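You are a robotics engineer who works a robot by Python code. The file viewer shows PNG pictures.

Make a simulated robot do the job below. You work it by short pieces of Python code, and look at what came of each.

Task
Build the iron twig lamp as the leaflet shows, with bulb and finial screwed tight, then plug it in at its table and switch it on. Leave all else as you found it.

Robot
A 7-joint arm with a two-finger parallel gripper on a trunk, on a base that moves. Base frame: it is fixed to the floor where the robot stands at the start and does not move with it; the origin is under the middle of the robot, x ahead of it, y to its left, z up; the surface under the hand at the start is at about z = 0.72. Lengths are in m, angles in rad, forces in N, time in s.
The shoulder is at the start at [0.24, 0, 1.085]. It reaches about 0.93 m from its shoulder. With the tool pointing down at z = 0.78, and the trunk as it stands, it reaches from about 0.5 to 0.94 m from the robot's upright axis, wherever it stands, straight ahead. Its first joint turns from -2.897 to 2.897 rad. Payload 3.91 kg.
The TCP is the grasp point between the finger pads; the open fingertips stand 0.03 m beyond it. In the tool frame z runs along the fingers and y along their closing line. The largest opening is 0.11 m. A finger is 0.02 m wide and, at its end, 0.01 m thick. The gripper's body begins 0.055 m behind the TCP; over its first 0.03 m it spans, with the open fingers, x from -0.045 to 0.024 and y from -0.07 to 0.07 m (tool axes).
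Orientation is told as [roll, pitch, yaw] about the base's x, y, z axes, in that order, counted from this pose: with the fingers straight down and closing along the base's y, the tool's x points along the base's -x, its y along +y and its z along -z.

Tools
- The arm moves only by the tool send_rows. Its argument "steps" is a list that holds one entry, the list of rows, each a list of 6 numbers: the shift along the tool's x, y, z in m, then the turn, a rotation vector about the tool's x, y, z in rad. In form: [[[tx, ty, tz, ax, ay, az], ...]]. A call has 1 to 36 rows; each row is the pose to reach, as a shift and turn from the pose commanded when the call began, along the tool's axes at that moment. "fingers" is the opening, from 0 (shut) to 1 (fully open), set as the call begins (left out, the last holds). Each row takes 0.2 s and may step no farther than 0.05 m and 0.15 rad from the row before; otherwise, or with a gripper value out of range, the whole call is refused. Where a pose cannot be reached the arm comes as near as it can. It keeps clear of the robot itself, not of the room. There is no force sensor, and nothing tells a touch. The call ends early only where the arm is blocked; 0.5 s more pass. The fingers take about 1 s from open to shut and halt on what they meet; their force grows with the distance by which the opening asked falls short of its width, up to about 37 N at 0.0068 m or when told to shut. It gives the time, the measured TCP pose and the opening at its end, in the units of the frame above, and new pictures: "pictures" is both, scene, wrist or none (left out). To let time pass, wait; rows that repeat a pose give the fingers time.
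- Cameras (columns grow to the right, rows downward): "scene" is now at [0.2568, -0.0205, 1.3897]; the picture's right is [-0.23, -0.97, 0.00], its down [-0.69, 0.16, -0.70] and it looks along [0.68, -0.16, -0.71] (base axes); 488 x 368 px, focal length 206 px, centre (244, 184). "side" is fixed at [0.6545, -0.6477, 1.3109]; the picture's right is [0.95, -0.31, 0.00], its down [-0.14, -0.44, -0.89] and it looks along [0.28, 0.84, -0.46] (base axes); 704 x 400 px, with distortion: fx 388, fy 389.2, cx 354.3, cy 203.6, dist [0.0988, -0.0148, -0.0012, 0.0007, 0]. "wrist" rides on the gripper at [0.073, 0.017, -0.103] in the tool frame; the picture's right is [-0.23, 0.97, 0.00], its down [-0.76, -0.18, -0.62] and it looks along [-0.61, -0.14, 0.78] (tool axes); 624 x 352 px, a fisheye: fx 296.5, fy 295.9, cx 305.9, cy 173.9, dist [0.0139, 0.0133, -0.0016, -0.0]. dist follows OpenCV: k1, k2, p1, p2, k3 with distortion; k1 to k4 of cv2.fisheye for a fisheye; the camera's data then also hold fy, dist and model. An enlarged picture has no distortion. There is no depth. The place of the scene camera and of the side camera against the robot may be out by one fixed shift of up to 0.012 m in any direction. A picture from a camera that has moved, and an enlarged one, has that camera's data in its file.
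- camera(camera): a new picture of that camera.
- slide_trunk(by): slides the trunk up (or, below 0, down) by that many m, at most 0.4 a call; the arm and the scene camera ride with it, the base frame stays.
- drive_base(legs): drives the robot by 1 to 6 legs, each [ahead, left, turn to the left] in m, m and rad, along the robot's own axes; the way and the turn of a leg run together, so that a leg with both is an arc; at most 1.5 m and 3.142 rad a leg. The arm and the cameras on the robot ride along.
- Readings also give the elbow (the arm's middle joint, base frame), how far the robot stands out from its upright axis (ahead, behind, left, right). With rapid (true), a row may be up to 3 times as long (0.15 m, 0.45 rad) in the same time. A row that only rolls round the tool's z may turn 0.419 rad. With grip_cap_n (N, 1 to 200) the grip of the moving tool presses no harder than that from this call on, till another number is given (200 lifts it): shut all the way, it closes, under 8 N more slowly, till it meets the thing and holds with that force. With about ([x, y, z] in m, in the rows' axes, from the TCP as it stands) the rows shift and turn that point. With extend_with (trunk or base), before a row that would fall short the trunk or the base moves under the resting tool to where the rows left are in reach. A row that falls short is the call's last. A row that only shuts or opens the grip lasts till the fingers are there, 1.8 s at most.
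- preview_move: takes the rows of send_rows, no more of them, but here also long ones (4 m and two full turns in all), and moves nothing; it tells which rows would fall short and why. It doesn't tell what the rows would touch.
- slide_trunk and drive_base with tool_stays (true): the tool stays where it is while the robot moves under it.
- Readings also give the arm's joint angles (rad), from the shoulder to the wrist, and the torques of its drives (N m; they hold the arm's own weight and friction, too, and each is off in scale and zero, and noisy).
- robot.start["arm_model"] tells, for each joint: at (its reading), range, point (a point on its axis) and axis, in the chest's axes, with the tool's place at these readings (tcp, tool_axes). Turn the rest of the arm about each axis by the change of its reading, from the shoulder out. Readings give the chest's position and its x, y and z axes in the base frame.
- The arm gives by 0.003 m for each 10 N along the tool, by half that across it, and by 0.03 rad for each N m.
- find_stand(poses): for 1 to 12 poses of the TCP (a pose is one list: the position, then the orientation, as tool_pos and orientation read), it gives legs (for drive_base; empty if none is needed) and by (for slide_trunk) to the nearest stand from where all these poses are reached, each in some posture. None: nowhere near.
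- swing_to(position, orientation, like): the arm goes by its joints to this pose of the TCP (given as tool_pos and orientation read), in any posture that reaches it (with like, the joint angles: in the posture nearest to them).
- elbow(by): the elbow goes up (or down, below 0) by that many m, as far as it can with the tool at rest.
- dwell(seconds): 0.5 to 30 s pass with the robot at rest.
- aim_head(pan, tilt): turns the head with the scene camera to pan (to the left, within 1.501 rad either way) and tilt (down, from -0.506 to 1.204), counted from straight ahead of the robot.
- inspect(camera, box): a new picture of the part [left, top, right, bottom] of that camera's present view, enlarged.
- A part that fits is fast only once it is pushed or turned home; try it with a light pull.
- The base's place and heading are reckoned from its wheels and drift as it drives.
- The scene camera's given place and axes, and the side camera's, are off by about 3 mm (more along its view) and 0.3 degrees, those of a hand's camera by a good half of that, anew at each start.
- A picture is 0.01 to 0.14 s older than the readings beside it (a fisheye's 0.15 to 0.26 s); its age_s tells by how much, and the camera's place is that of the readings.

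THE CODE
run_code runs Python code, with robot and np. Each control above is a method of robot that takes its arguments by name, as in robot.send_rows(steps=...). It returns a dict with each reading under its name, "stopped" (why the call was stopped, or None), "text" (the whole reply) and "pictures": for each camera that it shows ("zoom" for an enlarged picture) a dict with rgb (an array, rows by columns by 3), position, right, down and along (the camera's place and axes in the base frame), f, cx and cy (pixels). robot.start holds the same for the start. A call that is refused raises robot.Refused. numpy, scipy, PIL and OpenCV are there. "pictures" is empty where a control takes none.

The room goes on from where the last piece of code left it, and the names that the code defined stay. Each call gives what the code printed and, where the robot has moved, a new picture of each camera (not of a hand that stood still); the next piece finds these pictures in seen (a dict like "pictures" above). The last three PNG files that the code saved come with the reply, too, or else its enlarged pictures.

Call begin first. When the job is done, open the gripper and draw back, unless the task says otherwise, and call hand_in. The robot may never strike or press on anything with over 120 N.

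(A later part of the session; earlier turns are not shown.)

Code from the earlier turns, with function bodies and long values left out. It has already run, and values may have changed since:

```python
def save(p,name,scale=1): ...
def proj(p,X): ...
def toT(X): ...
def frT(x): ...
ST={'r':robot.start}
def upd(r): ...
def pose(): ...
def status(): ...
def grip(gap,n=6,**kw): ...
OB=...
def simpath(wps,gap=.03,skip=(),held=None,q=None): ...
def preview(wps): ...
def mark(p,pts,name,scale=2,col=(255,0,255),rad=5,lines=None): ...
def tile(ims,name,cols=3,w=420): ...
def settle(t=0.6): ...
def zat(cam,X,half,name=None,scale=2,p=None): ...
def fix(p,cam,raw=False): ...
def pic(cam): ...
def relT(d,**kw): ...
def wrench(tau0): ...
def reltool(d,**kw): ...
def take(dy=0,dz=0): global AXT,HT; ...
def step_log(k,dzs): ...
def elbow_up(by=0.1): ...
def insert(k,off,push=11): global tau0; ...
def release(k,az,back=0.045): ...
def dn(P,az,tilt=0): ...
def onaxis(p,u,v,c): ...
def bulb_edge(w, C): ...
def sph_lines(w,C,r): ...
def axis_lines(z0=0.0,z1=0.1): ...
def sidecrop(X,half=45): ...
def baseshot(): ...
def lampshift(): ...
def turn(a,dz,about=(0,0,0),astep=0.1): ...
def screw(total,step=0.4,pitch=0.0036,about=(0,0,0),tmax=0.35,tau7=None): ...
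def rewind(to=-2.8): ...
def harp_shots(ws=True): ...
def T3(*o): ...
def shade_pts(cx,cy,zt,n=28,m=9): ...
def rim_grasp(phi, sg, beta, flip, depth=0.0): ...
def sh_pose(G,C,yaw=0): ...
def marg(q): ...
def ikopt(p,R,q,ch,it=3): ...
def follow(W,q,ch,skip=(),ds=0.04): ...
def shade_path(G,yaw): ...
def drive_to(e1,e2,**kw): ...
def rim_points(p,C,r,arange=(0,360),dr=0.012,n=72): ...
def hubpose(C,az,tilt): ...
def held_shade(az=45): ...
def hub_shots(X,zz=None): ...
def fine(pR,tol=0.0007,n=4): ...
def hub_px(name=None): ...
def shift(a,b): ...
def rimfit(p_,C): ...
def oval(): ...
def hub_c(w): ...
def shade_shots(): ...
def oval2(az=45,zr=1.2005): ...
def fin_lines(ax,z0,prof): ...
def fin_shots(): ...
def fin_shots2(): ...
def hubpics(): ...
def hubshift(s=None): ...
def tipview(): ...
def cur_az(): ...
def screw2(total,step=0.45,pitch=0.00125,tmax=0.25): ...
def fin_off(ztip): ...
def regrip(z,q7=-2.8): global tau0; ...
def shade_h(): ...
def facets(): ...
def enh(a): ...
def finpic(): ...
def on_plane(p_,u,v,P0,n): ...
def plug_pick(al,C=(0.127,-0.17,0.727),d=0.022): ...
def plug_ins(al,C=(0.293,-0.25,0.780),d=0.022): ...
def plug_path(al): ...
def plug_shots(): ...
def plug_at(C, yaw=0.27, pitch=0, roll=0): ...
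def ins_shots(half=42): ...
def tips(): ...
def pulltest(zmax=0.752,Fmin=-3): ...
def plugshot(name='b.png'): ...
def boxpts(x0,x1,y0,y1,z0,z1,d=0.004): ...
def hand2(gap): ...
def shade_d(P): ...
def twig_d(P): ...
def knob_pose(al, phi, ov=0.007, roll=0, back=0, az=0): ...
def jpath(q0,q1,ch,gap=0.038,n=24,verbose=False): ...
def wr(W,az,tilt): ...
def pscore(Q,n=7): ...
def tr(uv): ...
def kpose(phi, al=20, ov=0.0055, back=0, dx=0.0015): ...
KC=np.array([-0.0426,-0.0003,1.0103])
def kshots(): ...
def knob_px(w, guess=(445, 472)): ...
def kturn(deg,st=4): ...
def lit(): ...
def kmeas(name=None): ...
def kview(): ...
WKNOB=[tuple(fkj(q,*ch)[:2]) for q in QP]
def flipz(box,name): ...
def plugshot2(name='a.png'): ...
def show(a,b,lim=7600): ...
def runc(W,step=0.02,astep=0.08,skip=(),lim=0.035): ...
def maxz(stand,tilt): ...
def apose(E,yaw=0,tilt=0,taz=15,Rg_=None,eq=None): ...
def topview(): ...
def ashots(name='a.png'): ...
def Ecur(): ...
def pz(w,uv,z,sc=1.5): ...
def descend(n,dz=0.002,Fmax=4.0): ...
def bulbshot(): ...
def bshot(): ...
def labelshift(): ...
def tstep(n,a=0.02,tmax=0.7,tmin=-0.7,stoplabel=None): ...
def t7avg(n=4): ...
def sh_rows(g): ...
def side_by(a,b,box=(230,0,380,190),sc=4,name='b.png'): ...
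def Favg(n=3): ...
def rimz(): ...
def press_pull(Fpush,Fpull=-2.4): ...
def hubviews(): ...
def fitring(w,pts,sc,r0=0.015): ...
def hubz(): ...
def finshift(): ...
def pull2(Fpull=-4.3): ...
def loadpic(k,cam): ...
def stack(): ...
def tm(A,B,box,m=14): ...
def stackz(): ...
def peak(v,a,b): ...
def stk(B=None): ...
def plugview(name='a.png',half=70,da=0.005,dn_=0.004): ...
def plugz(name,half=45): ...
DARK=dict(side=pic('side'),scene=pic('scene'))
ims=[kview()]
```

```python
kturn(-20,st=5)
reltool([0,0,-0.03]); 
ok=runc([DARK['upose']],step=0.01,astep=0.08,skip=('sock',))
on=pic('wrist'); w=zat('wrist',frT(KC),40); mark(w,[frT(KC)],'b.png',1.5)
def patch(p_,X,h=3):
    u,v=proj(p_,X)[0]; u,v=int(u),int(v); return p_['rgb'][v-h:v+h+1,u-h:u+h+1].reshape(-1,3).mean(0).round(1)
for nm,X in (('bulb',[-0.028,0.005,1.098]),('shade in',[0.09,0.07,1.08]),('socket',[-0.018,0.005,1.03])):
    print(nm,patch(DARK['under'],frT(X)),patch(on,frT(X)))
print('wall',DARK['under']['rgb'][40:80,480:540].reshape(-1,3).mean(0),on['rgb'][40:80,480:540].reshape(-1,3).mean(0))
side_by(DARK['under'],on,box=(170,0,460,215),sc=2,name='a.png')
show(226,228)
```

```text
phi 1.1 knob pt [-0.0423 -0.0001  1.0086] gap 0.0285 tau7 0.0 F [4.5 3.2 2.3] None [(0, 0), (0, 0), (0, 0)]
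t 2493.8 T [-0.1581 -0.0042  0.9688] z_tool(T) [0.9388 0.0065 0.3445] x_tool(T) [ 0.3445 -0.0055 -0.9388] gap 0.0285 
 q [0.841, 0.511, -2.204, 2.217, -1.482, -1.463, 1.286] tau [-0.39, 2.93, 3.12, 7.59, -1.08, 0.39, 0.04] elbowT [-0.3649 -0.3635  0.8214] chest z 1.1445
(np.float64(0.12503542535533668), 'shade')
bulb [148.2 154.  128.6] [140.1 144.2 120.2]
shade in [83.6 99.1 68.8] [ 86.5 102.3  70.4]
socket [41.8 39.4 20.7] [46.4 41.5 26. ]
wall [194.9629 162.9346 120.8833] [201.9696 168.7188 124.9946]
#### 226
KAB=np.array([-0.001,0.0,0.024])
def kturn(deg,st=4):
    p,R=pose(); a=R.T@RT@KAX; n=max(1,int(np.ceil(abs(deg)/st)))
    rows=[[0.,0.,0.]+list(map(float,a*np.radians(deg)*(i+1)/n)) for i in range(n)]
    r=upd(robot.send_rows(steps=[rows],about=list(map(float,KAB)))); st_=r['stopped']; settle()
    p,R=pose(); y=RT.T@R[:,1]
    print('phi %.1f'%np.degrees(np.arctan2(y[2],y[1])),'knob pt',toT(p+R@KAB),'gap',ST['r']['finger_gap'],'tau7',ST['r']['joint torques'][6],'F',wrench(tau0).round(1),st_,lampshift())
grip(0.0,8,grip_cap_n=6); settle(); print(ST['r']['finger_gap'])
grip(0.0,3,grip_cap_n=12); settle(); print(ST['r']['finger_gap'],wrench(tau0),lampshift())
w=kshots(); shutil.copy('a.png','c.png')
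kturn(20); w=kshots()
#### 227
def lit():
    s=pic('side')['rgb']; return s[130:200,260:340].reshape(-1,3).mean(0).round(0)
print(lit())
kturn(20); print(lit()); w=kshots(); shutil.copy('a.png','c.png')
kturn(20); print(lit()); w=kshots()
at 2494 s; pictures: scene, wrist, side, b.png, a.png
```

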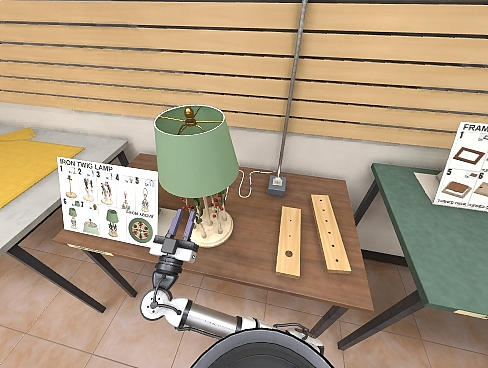

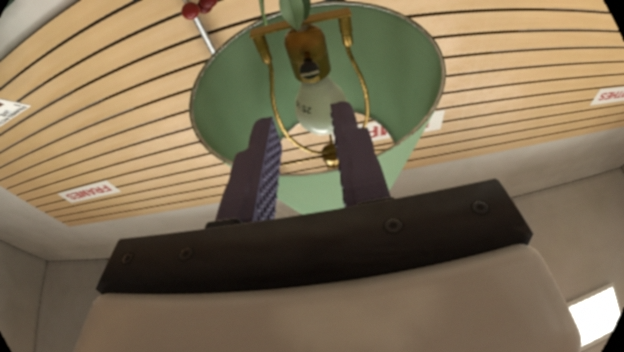

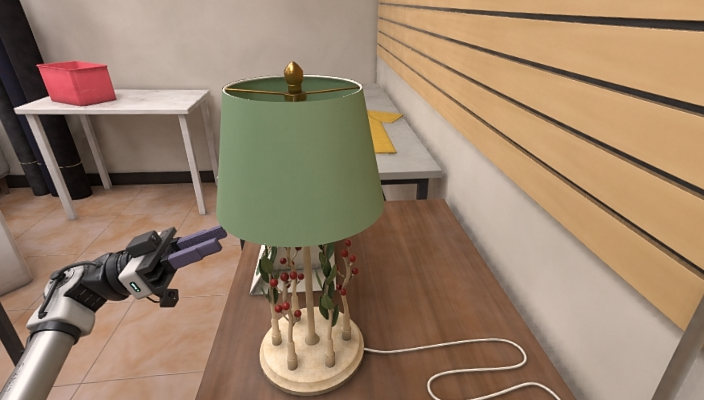

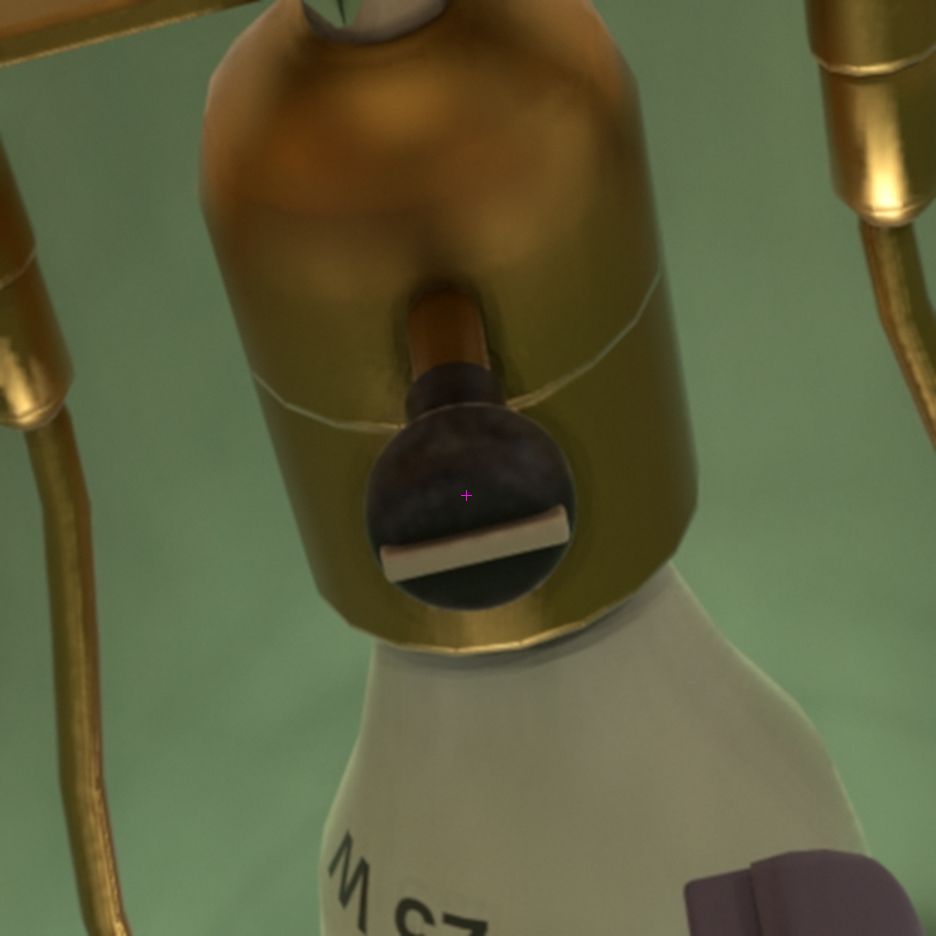

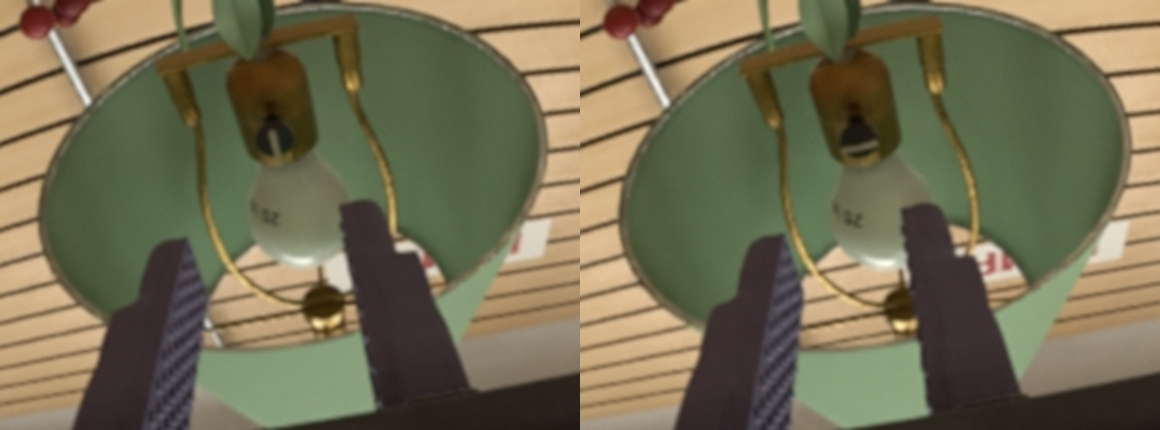

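```python
r=upd(robot.aim_head(pan=0.75,tilt=0.62))
sc=r['pictures']['scene']; sc=fix(sc,'scene')
u,v=proj(sc,frT([-0.065,0.38,0.86]))[0]; print(u,v)
z=robot.inspect(camera='scene',box=[float(u-56),float(v-46),float(u+56),float(v+46)])['pictures']['zoom']; save(z,'a.png',2.6)
z1=robot.inspect(camera='scene',box=[float(u-52),float(v-42),float(u+10),float(v+4)])['pictures']['zoom']; save(z1,'b.png',2.2)
z2=robot.inspect(camera='scene',box=[float(u-8),float(v-38),float(u+54),float(v+44)])['pictures']['zoom']; save(z2,'c.png',2.2)
```

```text
216.30249213418534 201.20504122995595
at 2495 s; pictures: scene, wrist, side, a.png, b.png, c.png
```

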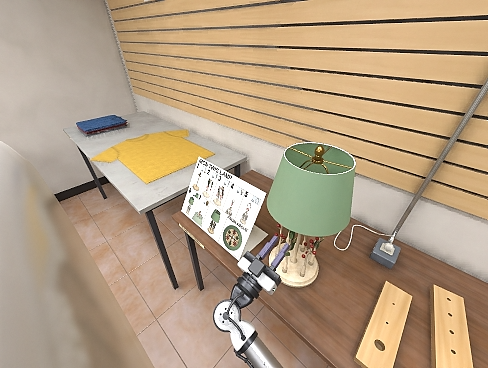

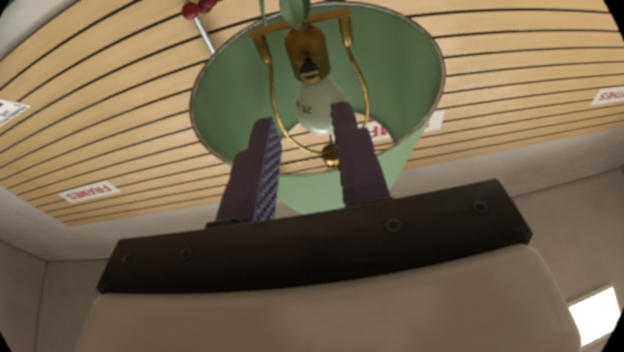

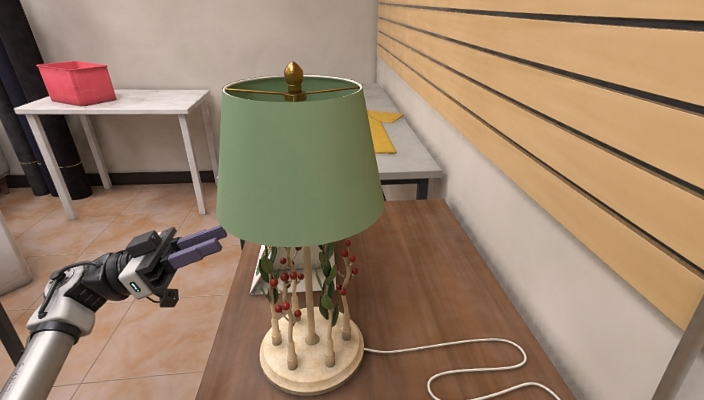

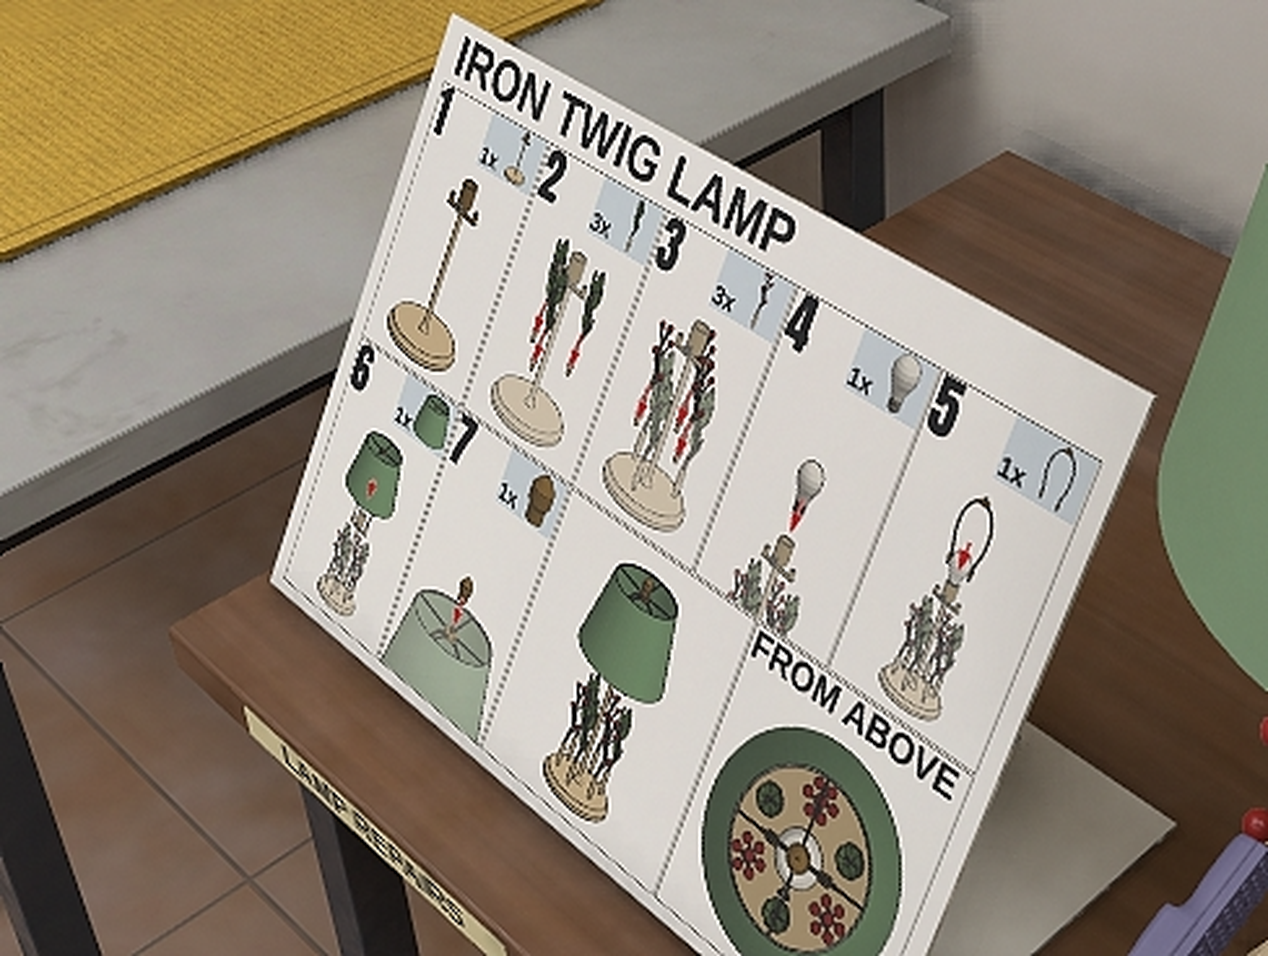

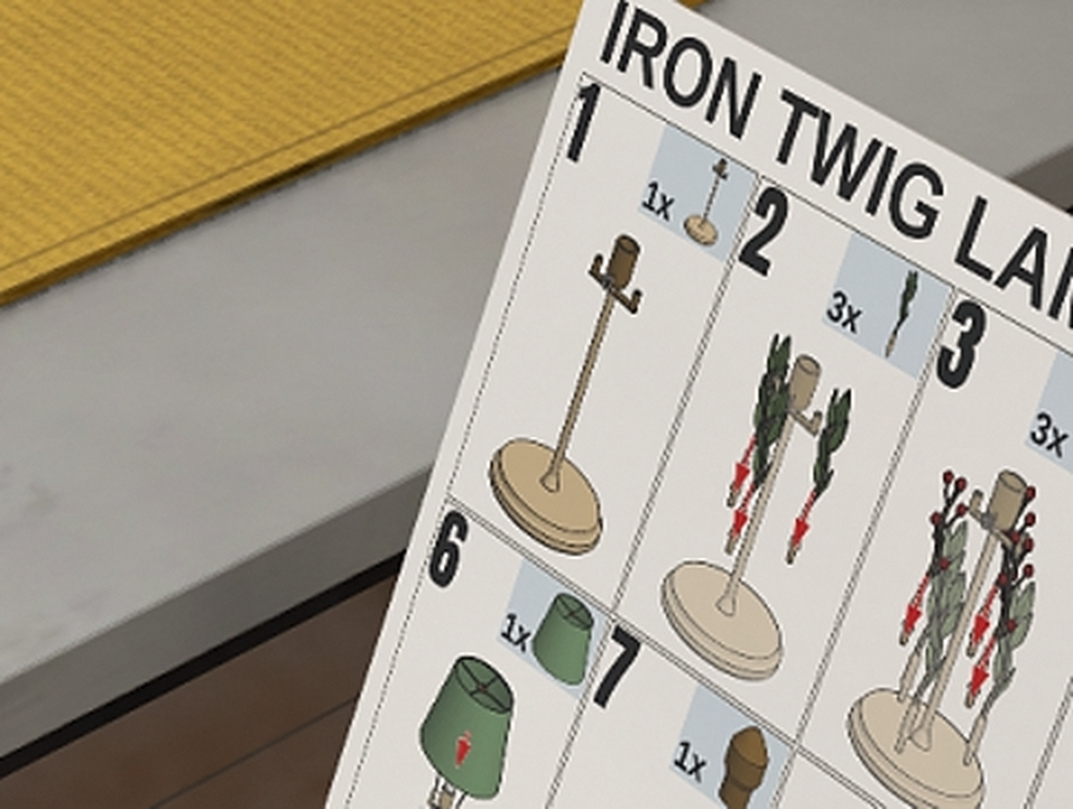

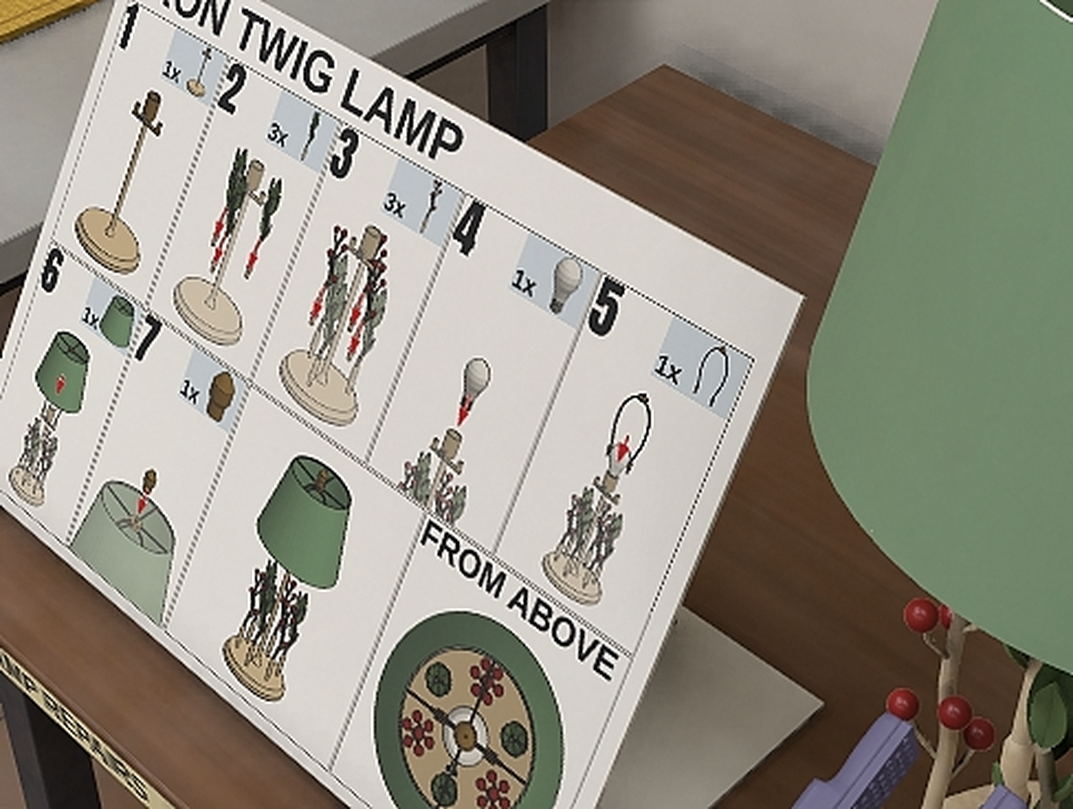

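```python
r=upd(robot.aim_head(pan=0.2,tilt=0.75))
W=[kpose(-8,back=0.05,ov=0.006,dx=0.001),kpose(-8,back=0.015,ov=0.006,dx=0.001),kpose(-8,ov=0.006,dx=0.001)]
simpath(W,0.028,skip=('sock',)); ok=runc(W,step=0.008,astep=0.08,skip=('sock',),lim=0.02)
w=kshots()
```

```text
wp [-0.112 -0.004  0.984] True arm 0.078 shade hand 0.024 LF lim 0.35 j4 [ 0.82  0.52 -2.05  2.21 -1.37 -1.32  1.14] elb [-0.36 -0.36  0.82]
wp [-0.079 -0.002  0.996] True arm 0.047 shade hand 0.023 LF lim 0.37 j4 [ 0.77  0.5  -1.9   2.17 -1.31 -1.24  1.13] elb [-0.35 -0.35  0.82]
wp [-0.065 -0.002  1.001] True arm 0.035 shade hand 0.015 shade lim 0.41 j4 [ 0.73  0.49 -1.84  2.15 -1.29 -1.21  1.12] elb [-0.35 -0.34  0.82]
t 2501.1 T [-0.0644 -0.0002  1.0007] z_tool(T) [0.9409 0.0529 0.3345] x_tool(T) [ 0.3386 -0.129  -0.932 ] gap 0.0285 
 q [0.74, 0.496, -1.841, 2.152, -1.285, -1.208, 1.126] tau [0.21, 5.37, 3.75, 7.21, -1.02, 0.35, 0.04] elbowT [-0.3465 -0.3448  0.8229] chest z 1.1456
(np.float64(0.03549304465047791), 'shade')
knob in tool (model) [-0.0015 -0.0016  0.0237]
at 2501 s; pictures: scene, wrist, side, a.png, b.png
```

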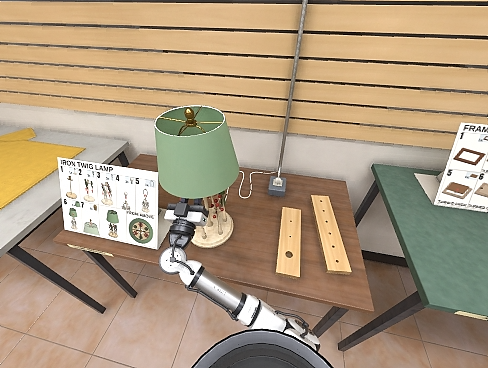

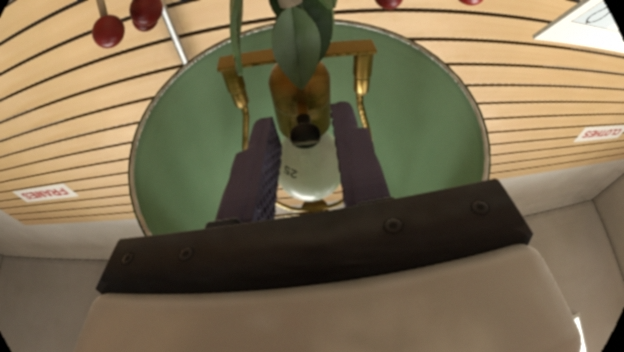

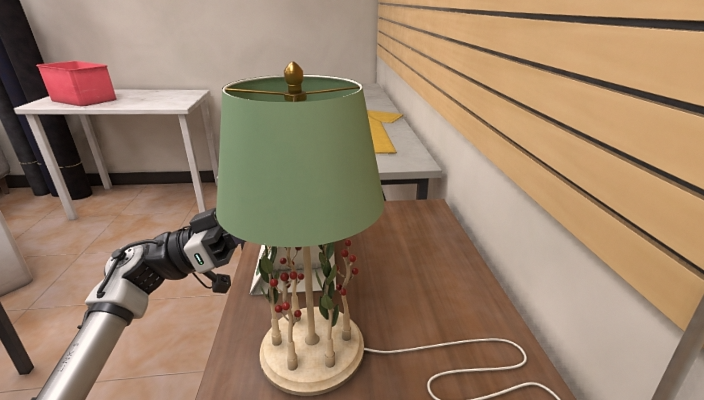

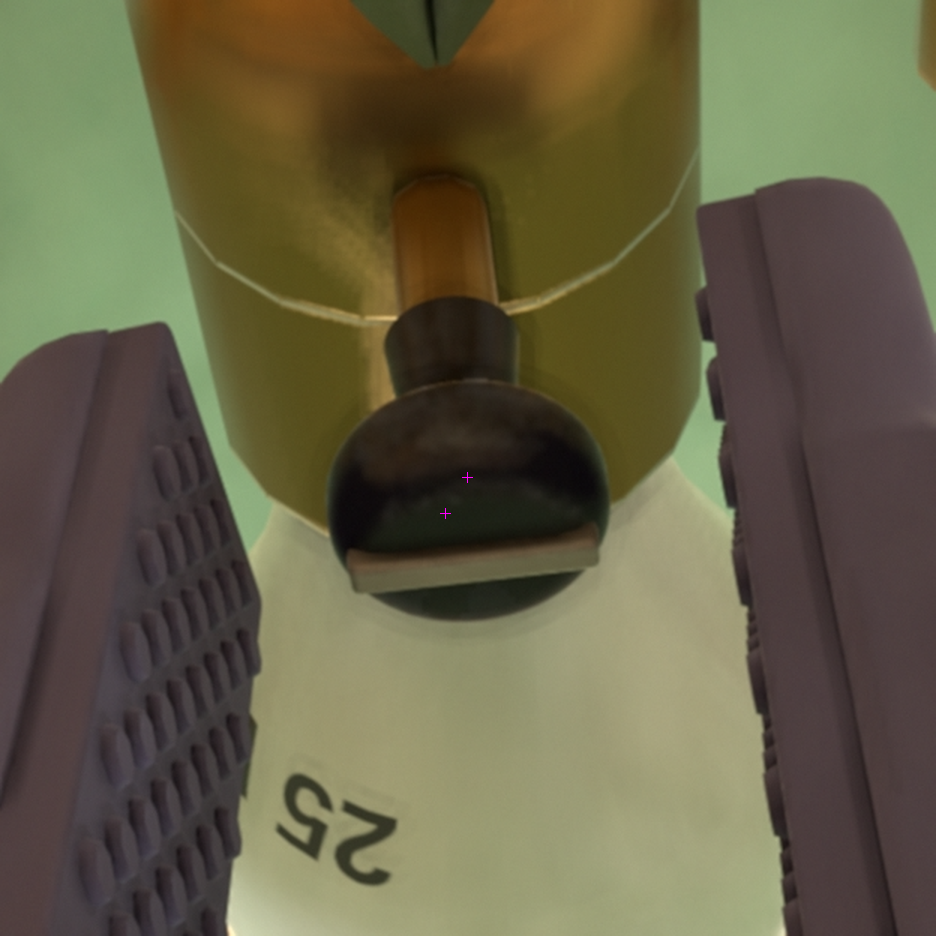

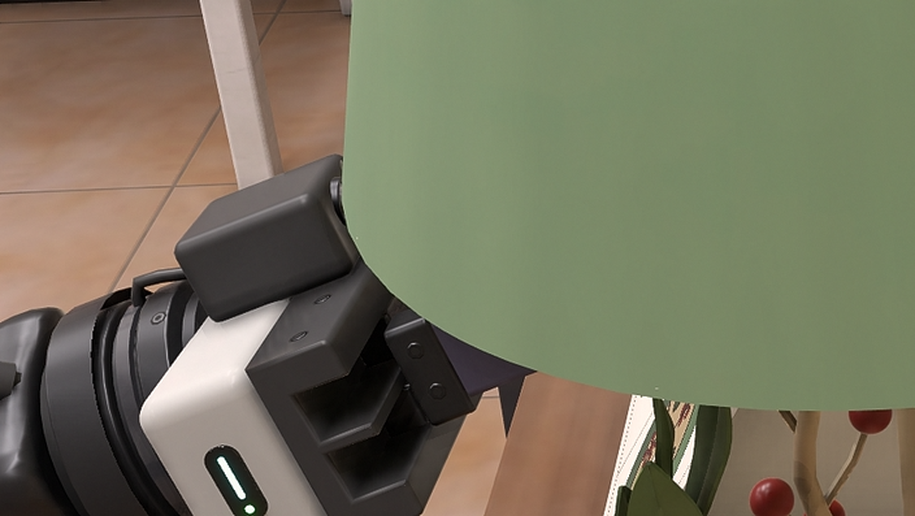

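```python
reltool([0,-0.0004,0])
tau0=np.array(ST['r']['joint torques'])
grip(0.0,7,grip_cap_n=6); settle(); grip(0.0,4,grip_cap_n=28); settle(); print(ST['r']['finger_gap'],wrench(tau0),stk())
def kv2():
    p,R=pose(); return zat('wrist',p+R@[0,0,0.028],42)['rgb']
ims=[kv2()]
for d in (4,4,4):
    kturn(d,st=2); ims.append(kv2()); print(lit(),stk())
tau0=np.array(ST['r']['joint torques'])
relT([0.001,0,0]); print('in',wrench(tau0),lit(),stk()); ims.append(kv2())
relT([-0.002,0,0]); print('out',wrench(tau0),lit(),stk()); ims.append(kv2())
relT([0.001,0,0])
grip(0.028,6); settle(); print(lampshift(),stk())
tile(ims,'c.png',3,420)
```

```text
0.0154 [ 3.016  -1.451   1.6425] [ 20.9 154.3 247.  199.1]
phi -4.1 knob pt [-0.0418  0.0008  1.0101] gap 0.0154 tau7 0.1 F [ 1.  -1.9  1.2] None [(0, 0), (0, 0), (0, 0)]
[115. 128.  95.] [ 20.9 154.3 247.  199. ]
phi -0.1 knob pt [-0.0414  0.0003  1.0108] gap 0.0151 tau7 0.06 F [ 1.8 -1.6  3.5] None [(0, 0), (0, 0), (0, 0)]
[115. 128.  95.] [ 20.9 154.3 246.8 199.1]
phi 3.7 knob pt [-0.0424  0.0002  1.0096] gap 0.0151 tau7 0.09 F [ 0.6 -2.2  3.9] None [(0, 0), (0, 0), (0, 0)]
[115. 128.  95.] [ 20.8 154.3 246.8 199.2]
in [0.7592 1.7868 0.2521] [115. 128.  95.] [ 20.8 154.3 246.8 199. ]
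out [2.4645 1.7377 0.4007] [115. 128.  95.] [ 20.8 154.3 246.9 199.1]
[(0, 0), (0, 0), (0, 0)] [ 20.8 154.3 246.9 199.1]
at 2516 s; pictures: scene, wrist, side, c.png
```

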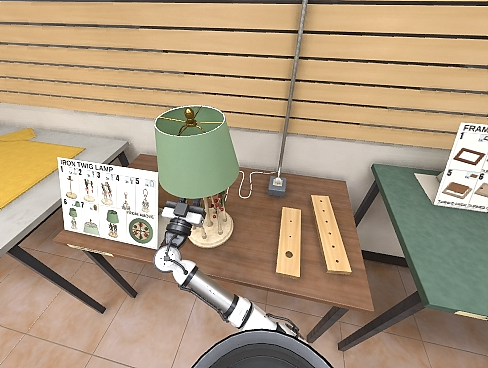

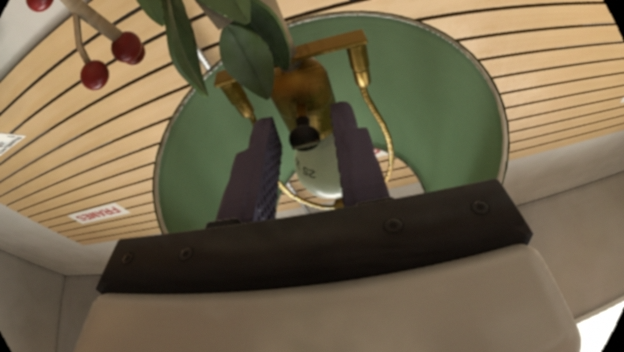

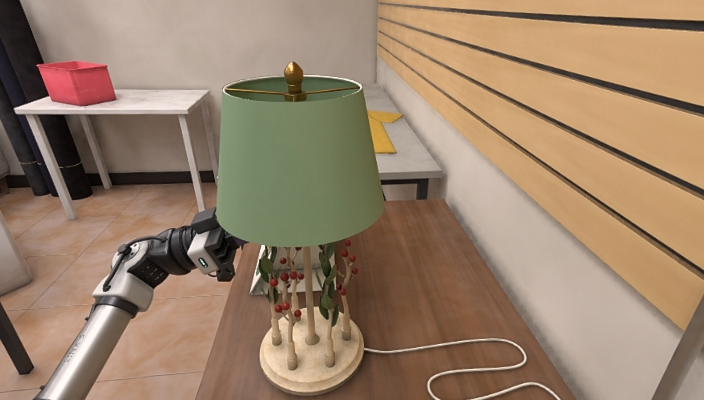

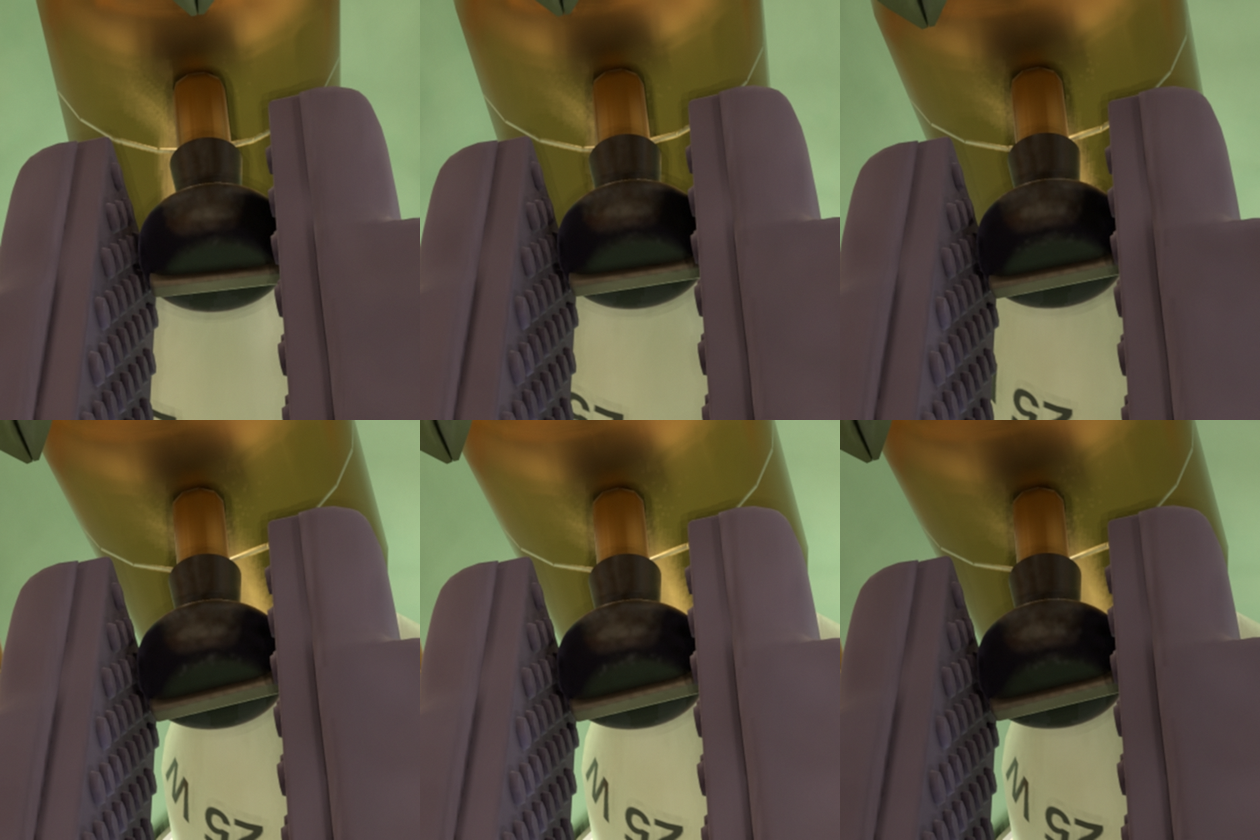

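```python
grip(0.028,1,grip_cap_n=200)
reltool([0,0,-0.03]); ok=runc([kpose(0,back=0.10)],step=0.01,astep=0.08,skip=('sock',))
w=zat('wrist',frT(KC),40); save(w,'a.png',1.0)
W=[dn([-0.19,0,0.93],0,100),dn([-0.17,0.0,0.85],0,85)]
simpath(W,0.028); r=preview(W)
print([ (k,np.round(OB[k][0],4)) for k in ('LBL','LBR','LF','LFL','LFR','LB')])
```

```text
t 2520.8 T [-0.1595 -0.0004  0.9663] z_tool(T) [0.9415 0.0022 0.337 ] x_tool(T) [ 0.337   0.0067 -0.9415] gap 0.0284 
 q [0.833, 0.492, -2.196, 2.208, -1.485, -1.464, 1.288] tau [-0.33, 2.29, 3.0, 7.06, -1.08, 0.33, 0.0] elbowT [-0.3678 -0.356   0.8189] chest z 1.1452
(np.float64(0.12661705920904565), 'shade')
wp [-0.19  0.    0.93] True arm 0.140 shade hand 0.055 LF lim 0.24 j3 [ 0.87  0.47 -2.33  2.24 -1.4  -1.58  1.25] elb [-0.38 -0.35  0.81]
wp [-0.17 -0.    0.85] True arm 0.147 LF hand 0.034 table lim 0.21 j3 [ 0.94  0.46 -2.35  2.17 -1.15 -1.58  1.32] elb [-0.39 -0.36  0.81]
every row is in reach
[('LBL', array([0.032 , 0.0554, 0.7668, 0.007 ])), ('LBR', array([ 0.032 , -0.0554,  0.7668,  0.007 ])), ('LF', array([-0.064 , -0.    ,  0.7668,  0.007 ])), ('LFL', array([-0.032 ,  0.0554,  0.7668,  0.007 ])), ('LFR', array([-0.032 , -0.0554,  0.7668,  0.007 ])), ('LB', array([0.064 , 0.    , 0.7668, 0.007 ]))]
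at 2521 s; pictures: scene, wrist, side, a.png
```

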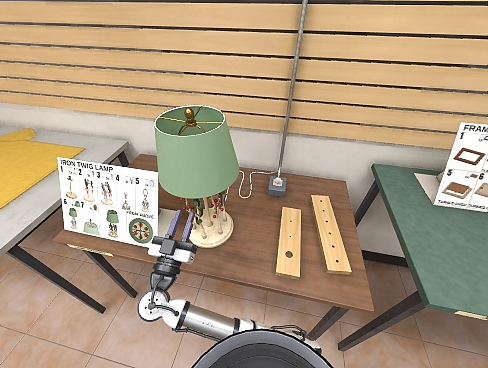

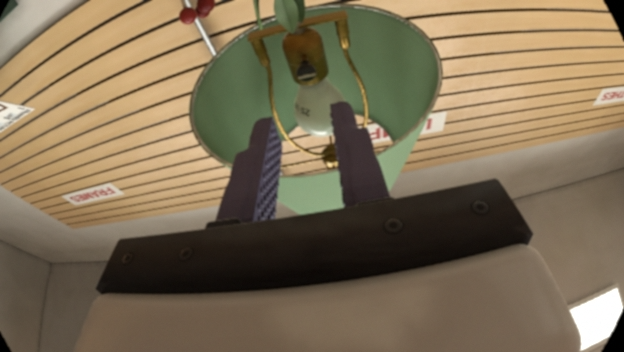

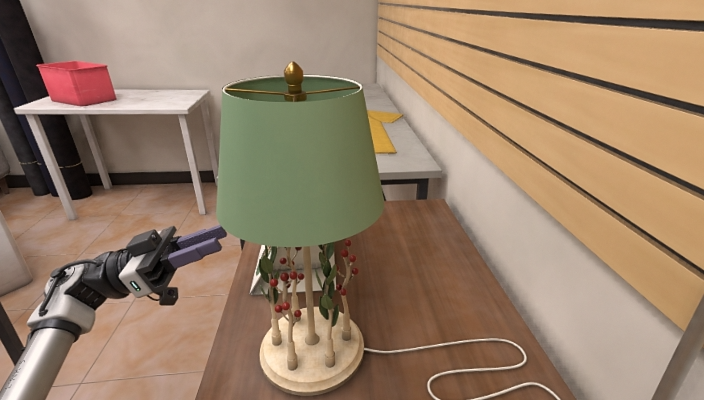

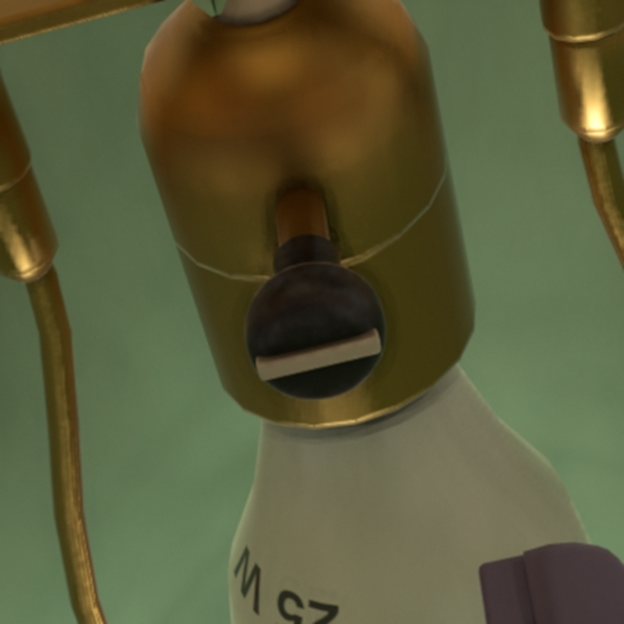

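```python
status()
print([ (np.round(toT(w[0]),3)) for w in WKNOB])
```

```text
t 2520.8 T [-0.1595 -0.0004  0.9663] z_tool(T) [0.9415 0.0022 0.337 ] x_tool(T) [ 0.337   0.0067 -0.9415] gap 0.0284 
 q [0.833, 0.492, -2.196, 2.208, -1.485, -1.464, 1.288] tau [-0.33, 2.29, 3.0, 7.06, -1.08, 0.33, 0.0] elbowT [-0.3678 -0.356   0.8189] chest z 1.1452
[array([-0.052, -0.26 ,  0.885]), array([-0.074, -0.24 ,  0.888]), array([-0.101, -0.221,  0.901]), array([-0.132, -0.204,  0.922]), array([-0.168, -0.191,  0.947]), array([-0.168, -0.13 ,  0.949]), array([-0.181, -0.066,  0.951]), array([-0.208,  0.   ,  0.952])]
at 2521 s; pictures: none, as the robot has not moved
```

```python
save(pic('side'),'a_side.png',2); save(pic('scene'),'a_scene.png',2); save(pic('wrist'),'a_wrist.png',2)
print(stk(),shade_h(),lampshift(),lit())
```

```text
[ 20.8 154.3 247.  199.2] 237 [(0, 0), (0, 0), (0, 0)] [115. 128.  95.]
at 2521 s; pictures: a_side.png, a_scene.png, a_wrist.png
```

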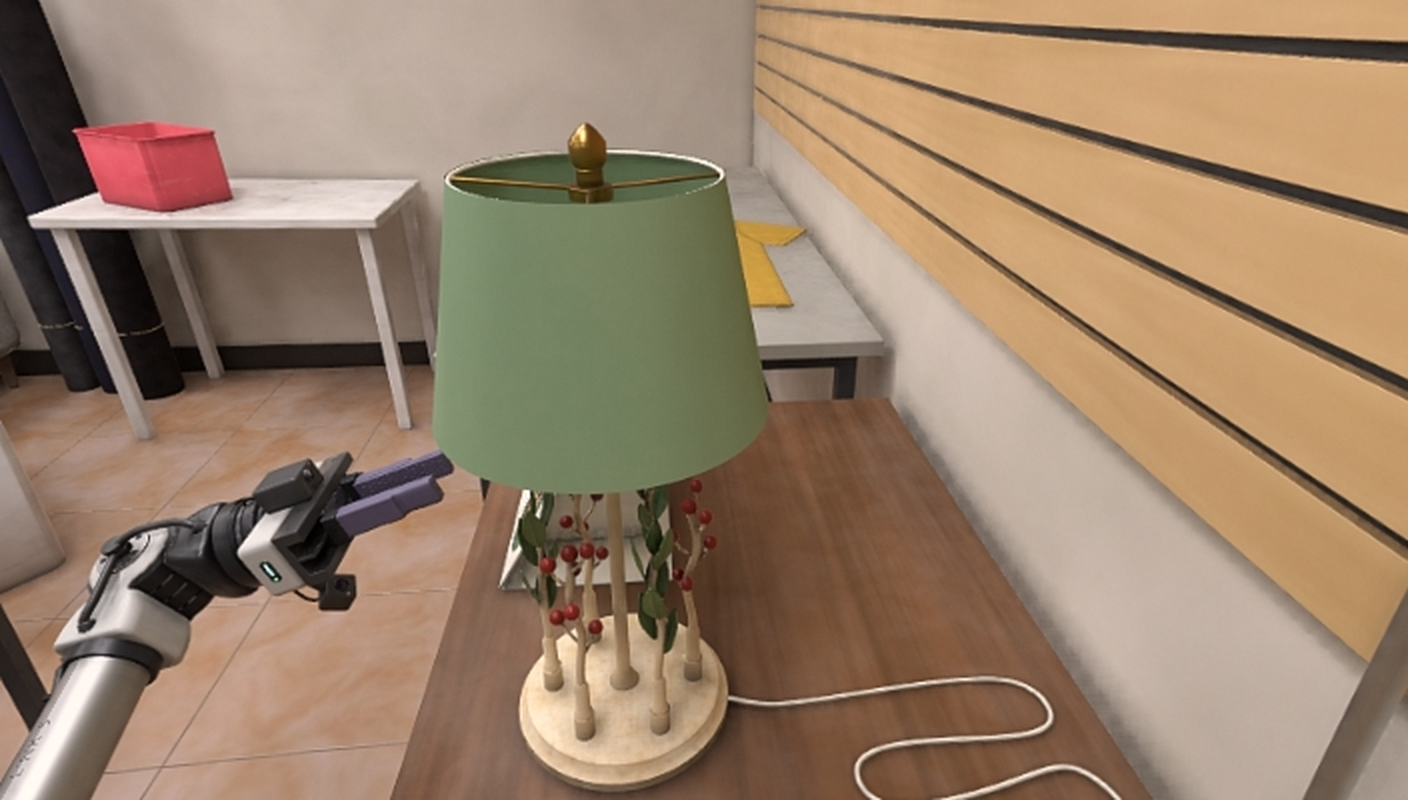

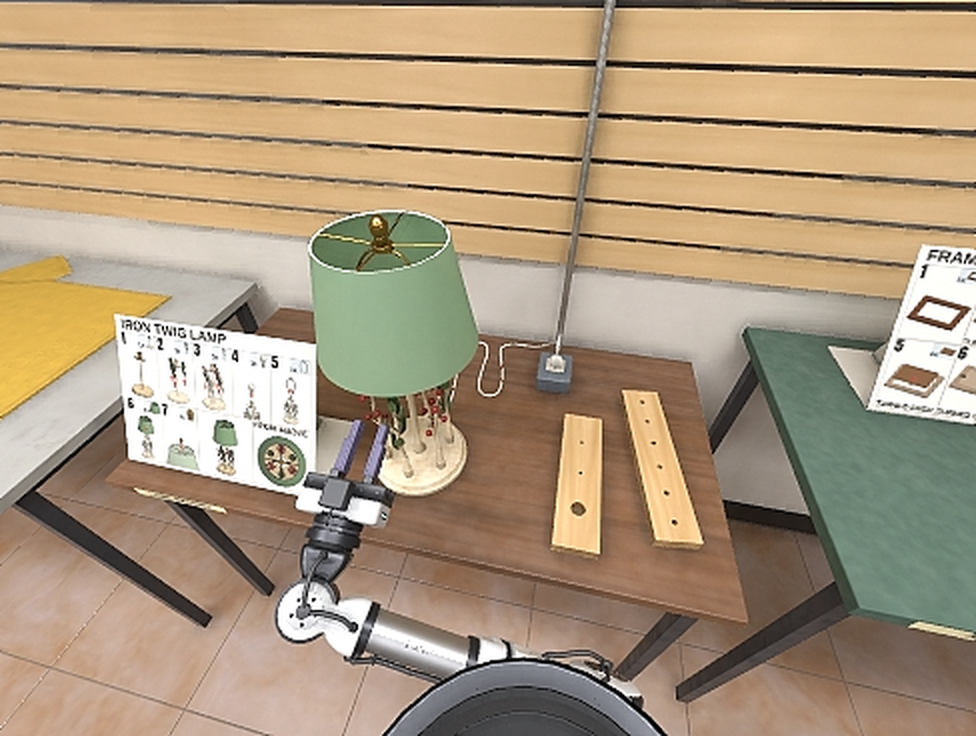

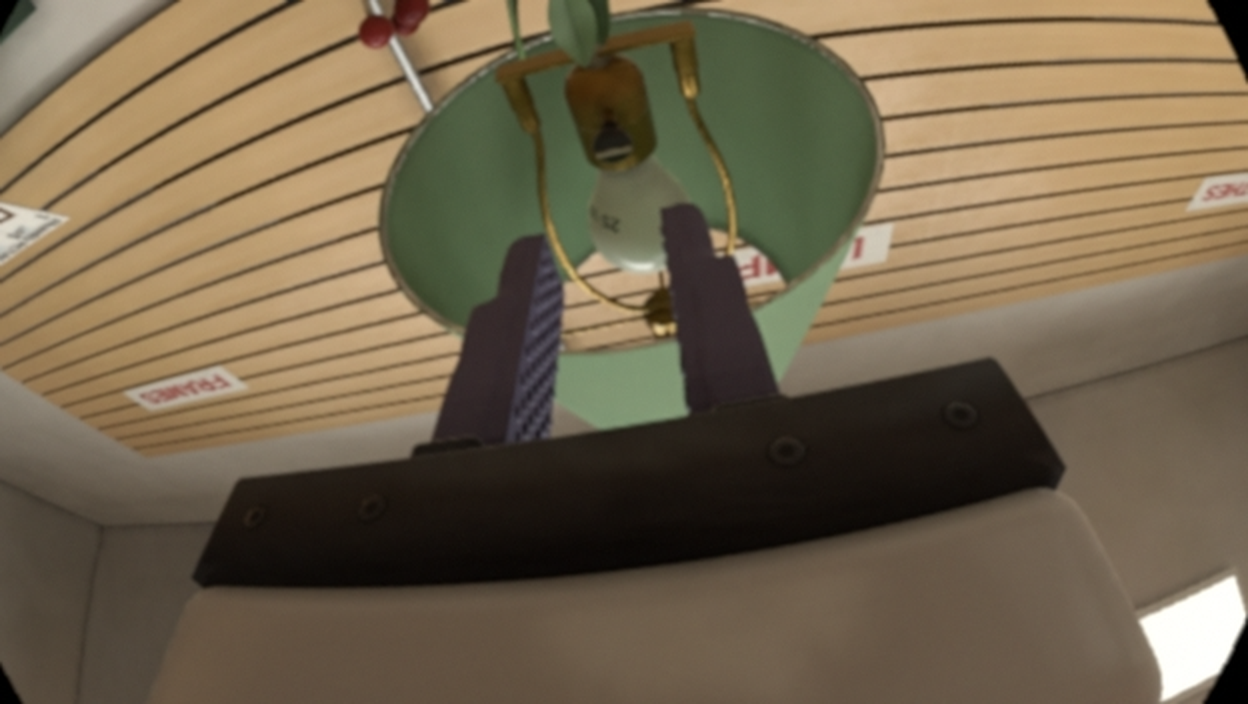

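```python
z1=robot.inspect(camera='scene',box=[255,160,300,200])['pictures']['zoom']; save(z1,'b1.png',2)
z2=robot.inspect(camera='scene',box=[52,150,166,250])['pictures']['zoom']; save(z2,'b2.png',3)
z3=robot.inspect(camera='wrist',box=[235,0,385,150])['pictures']['zoom']; save(z3,'b3.png',2)
```

```text
at 2521 s; pictures: b1.png, b2.png, b3.png
```

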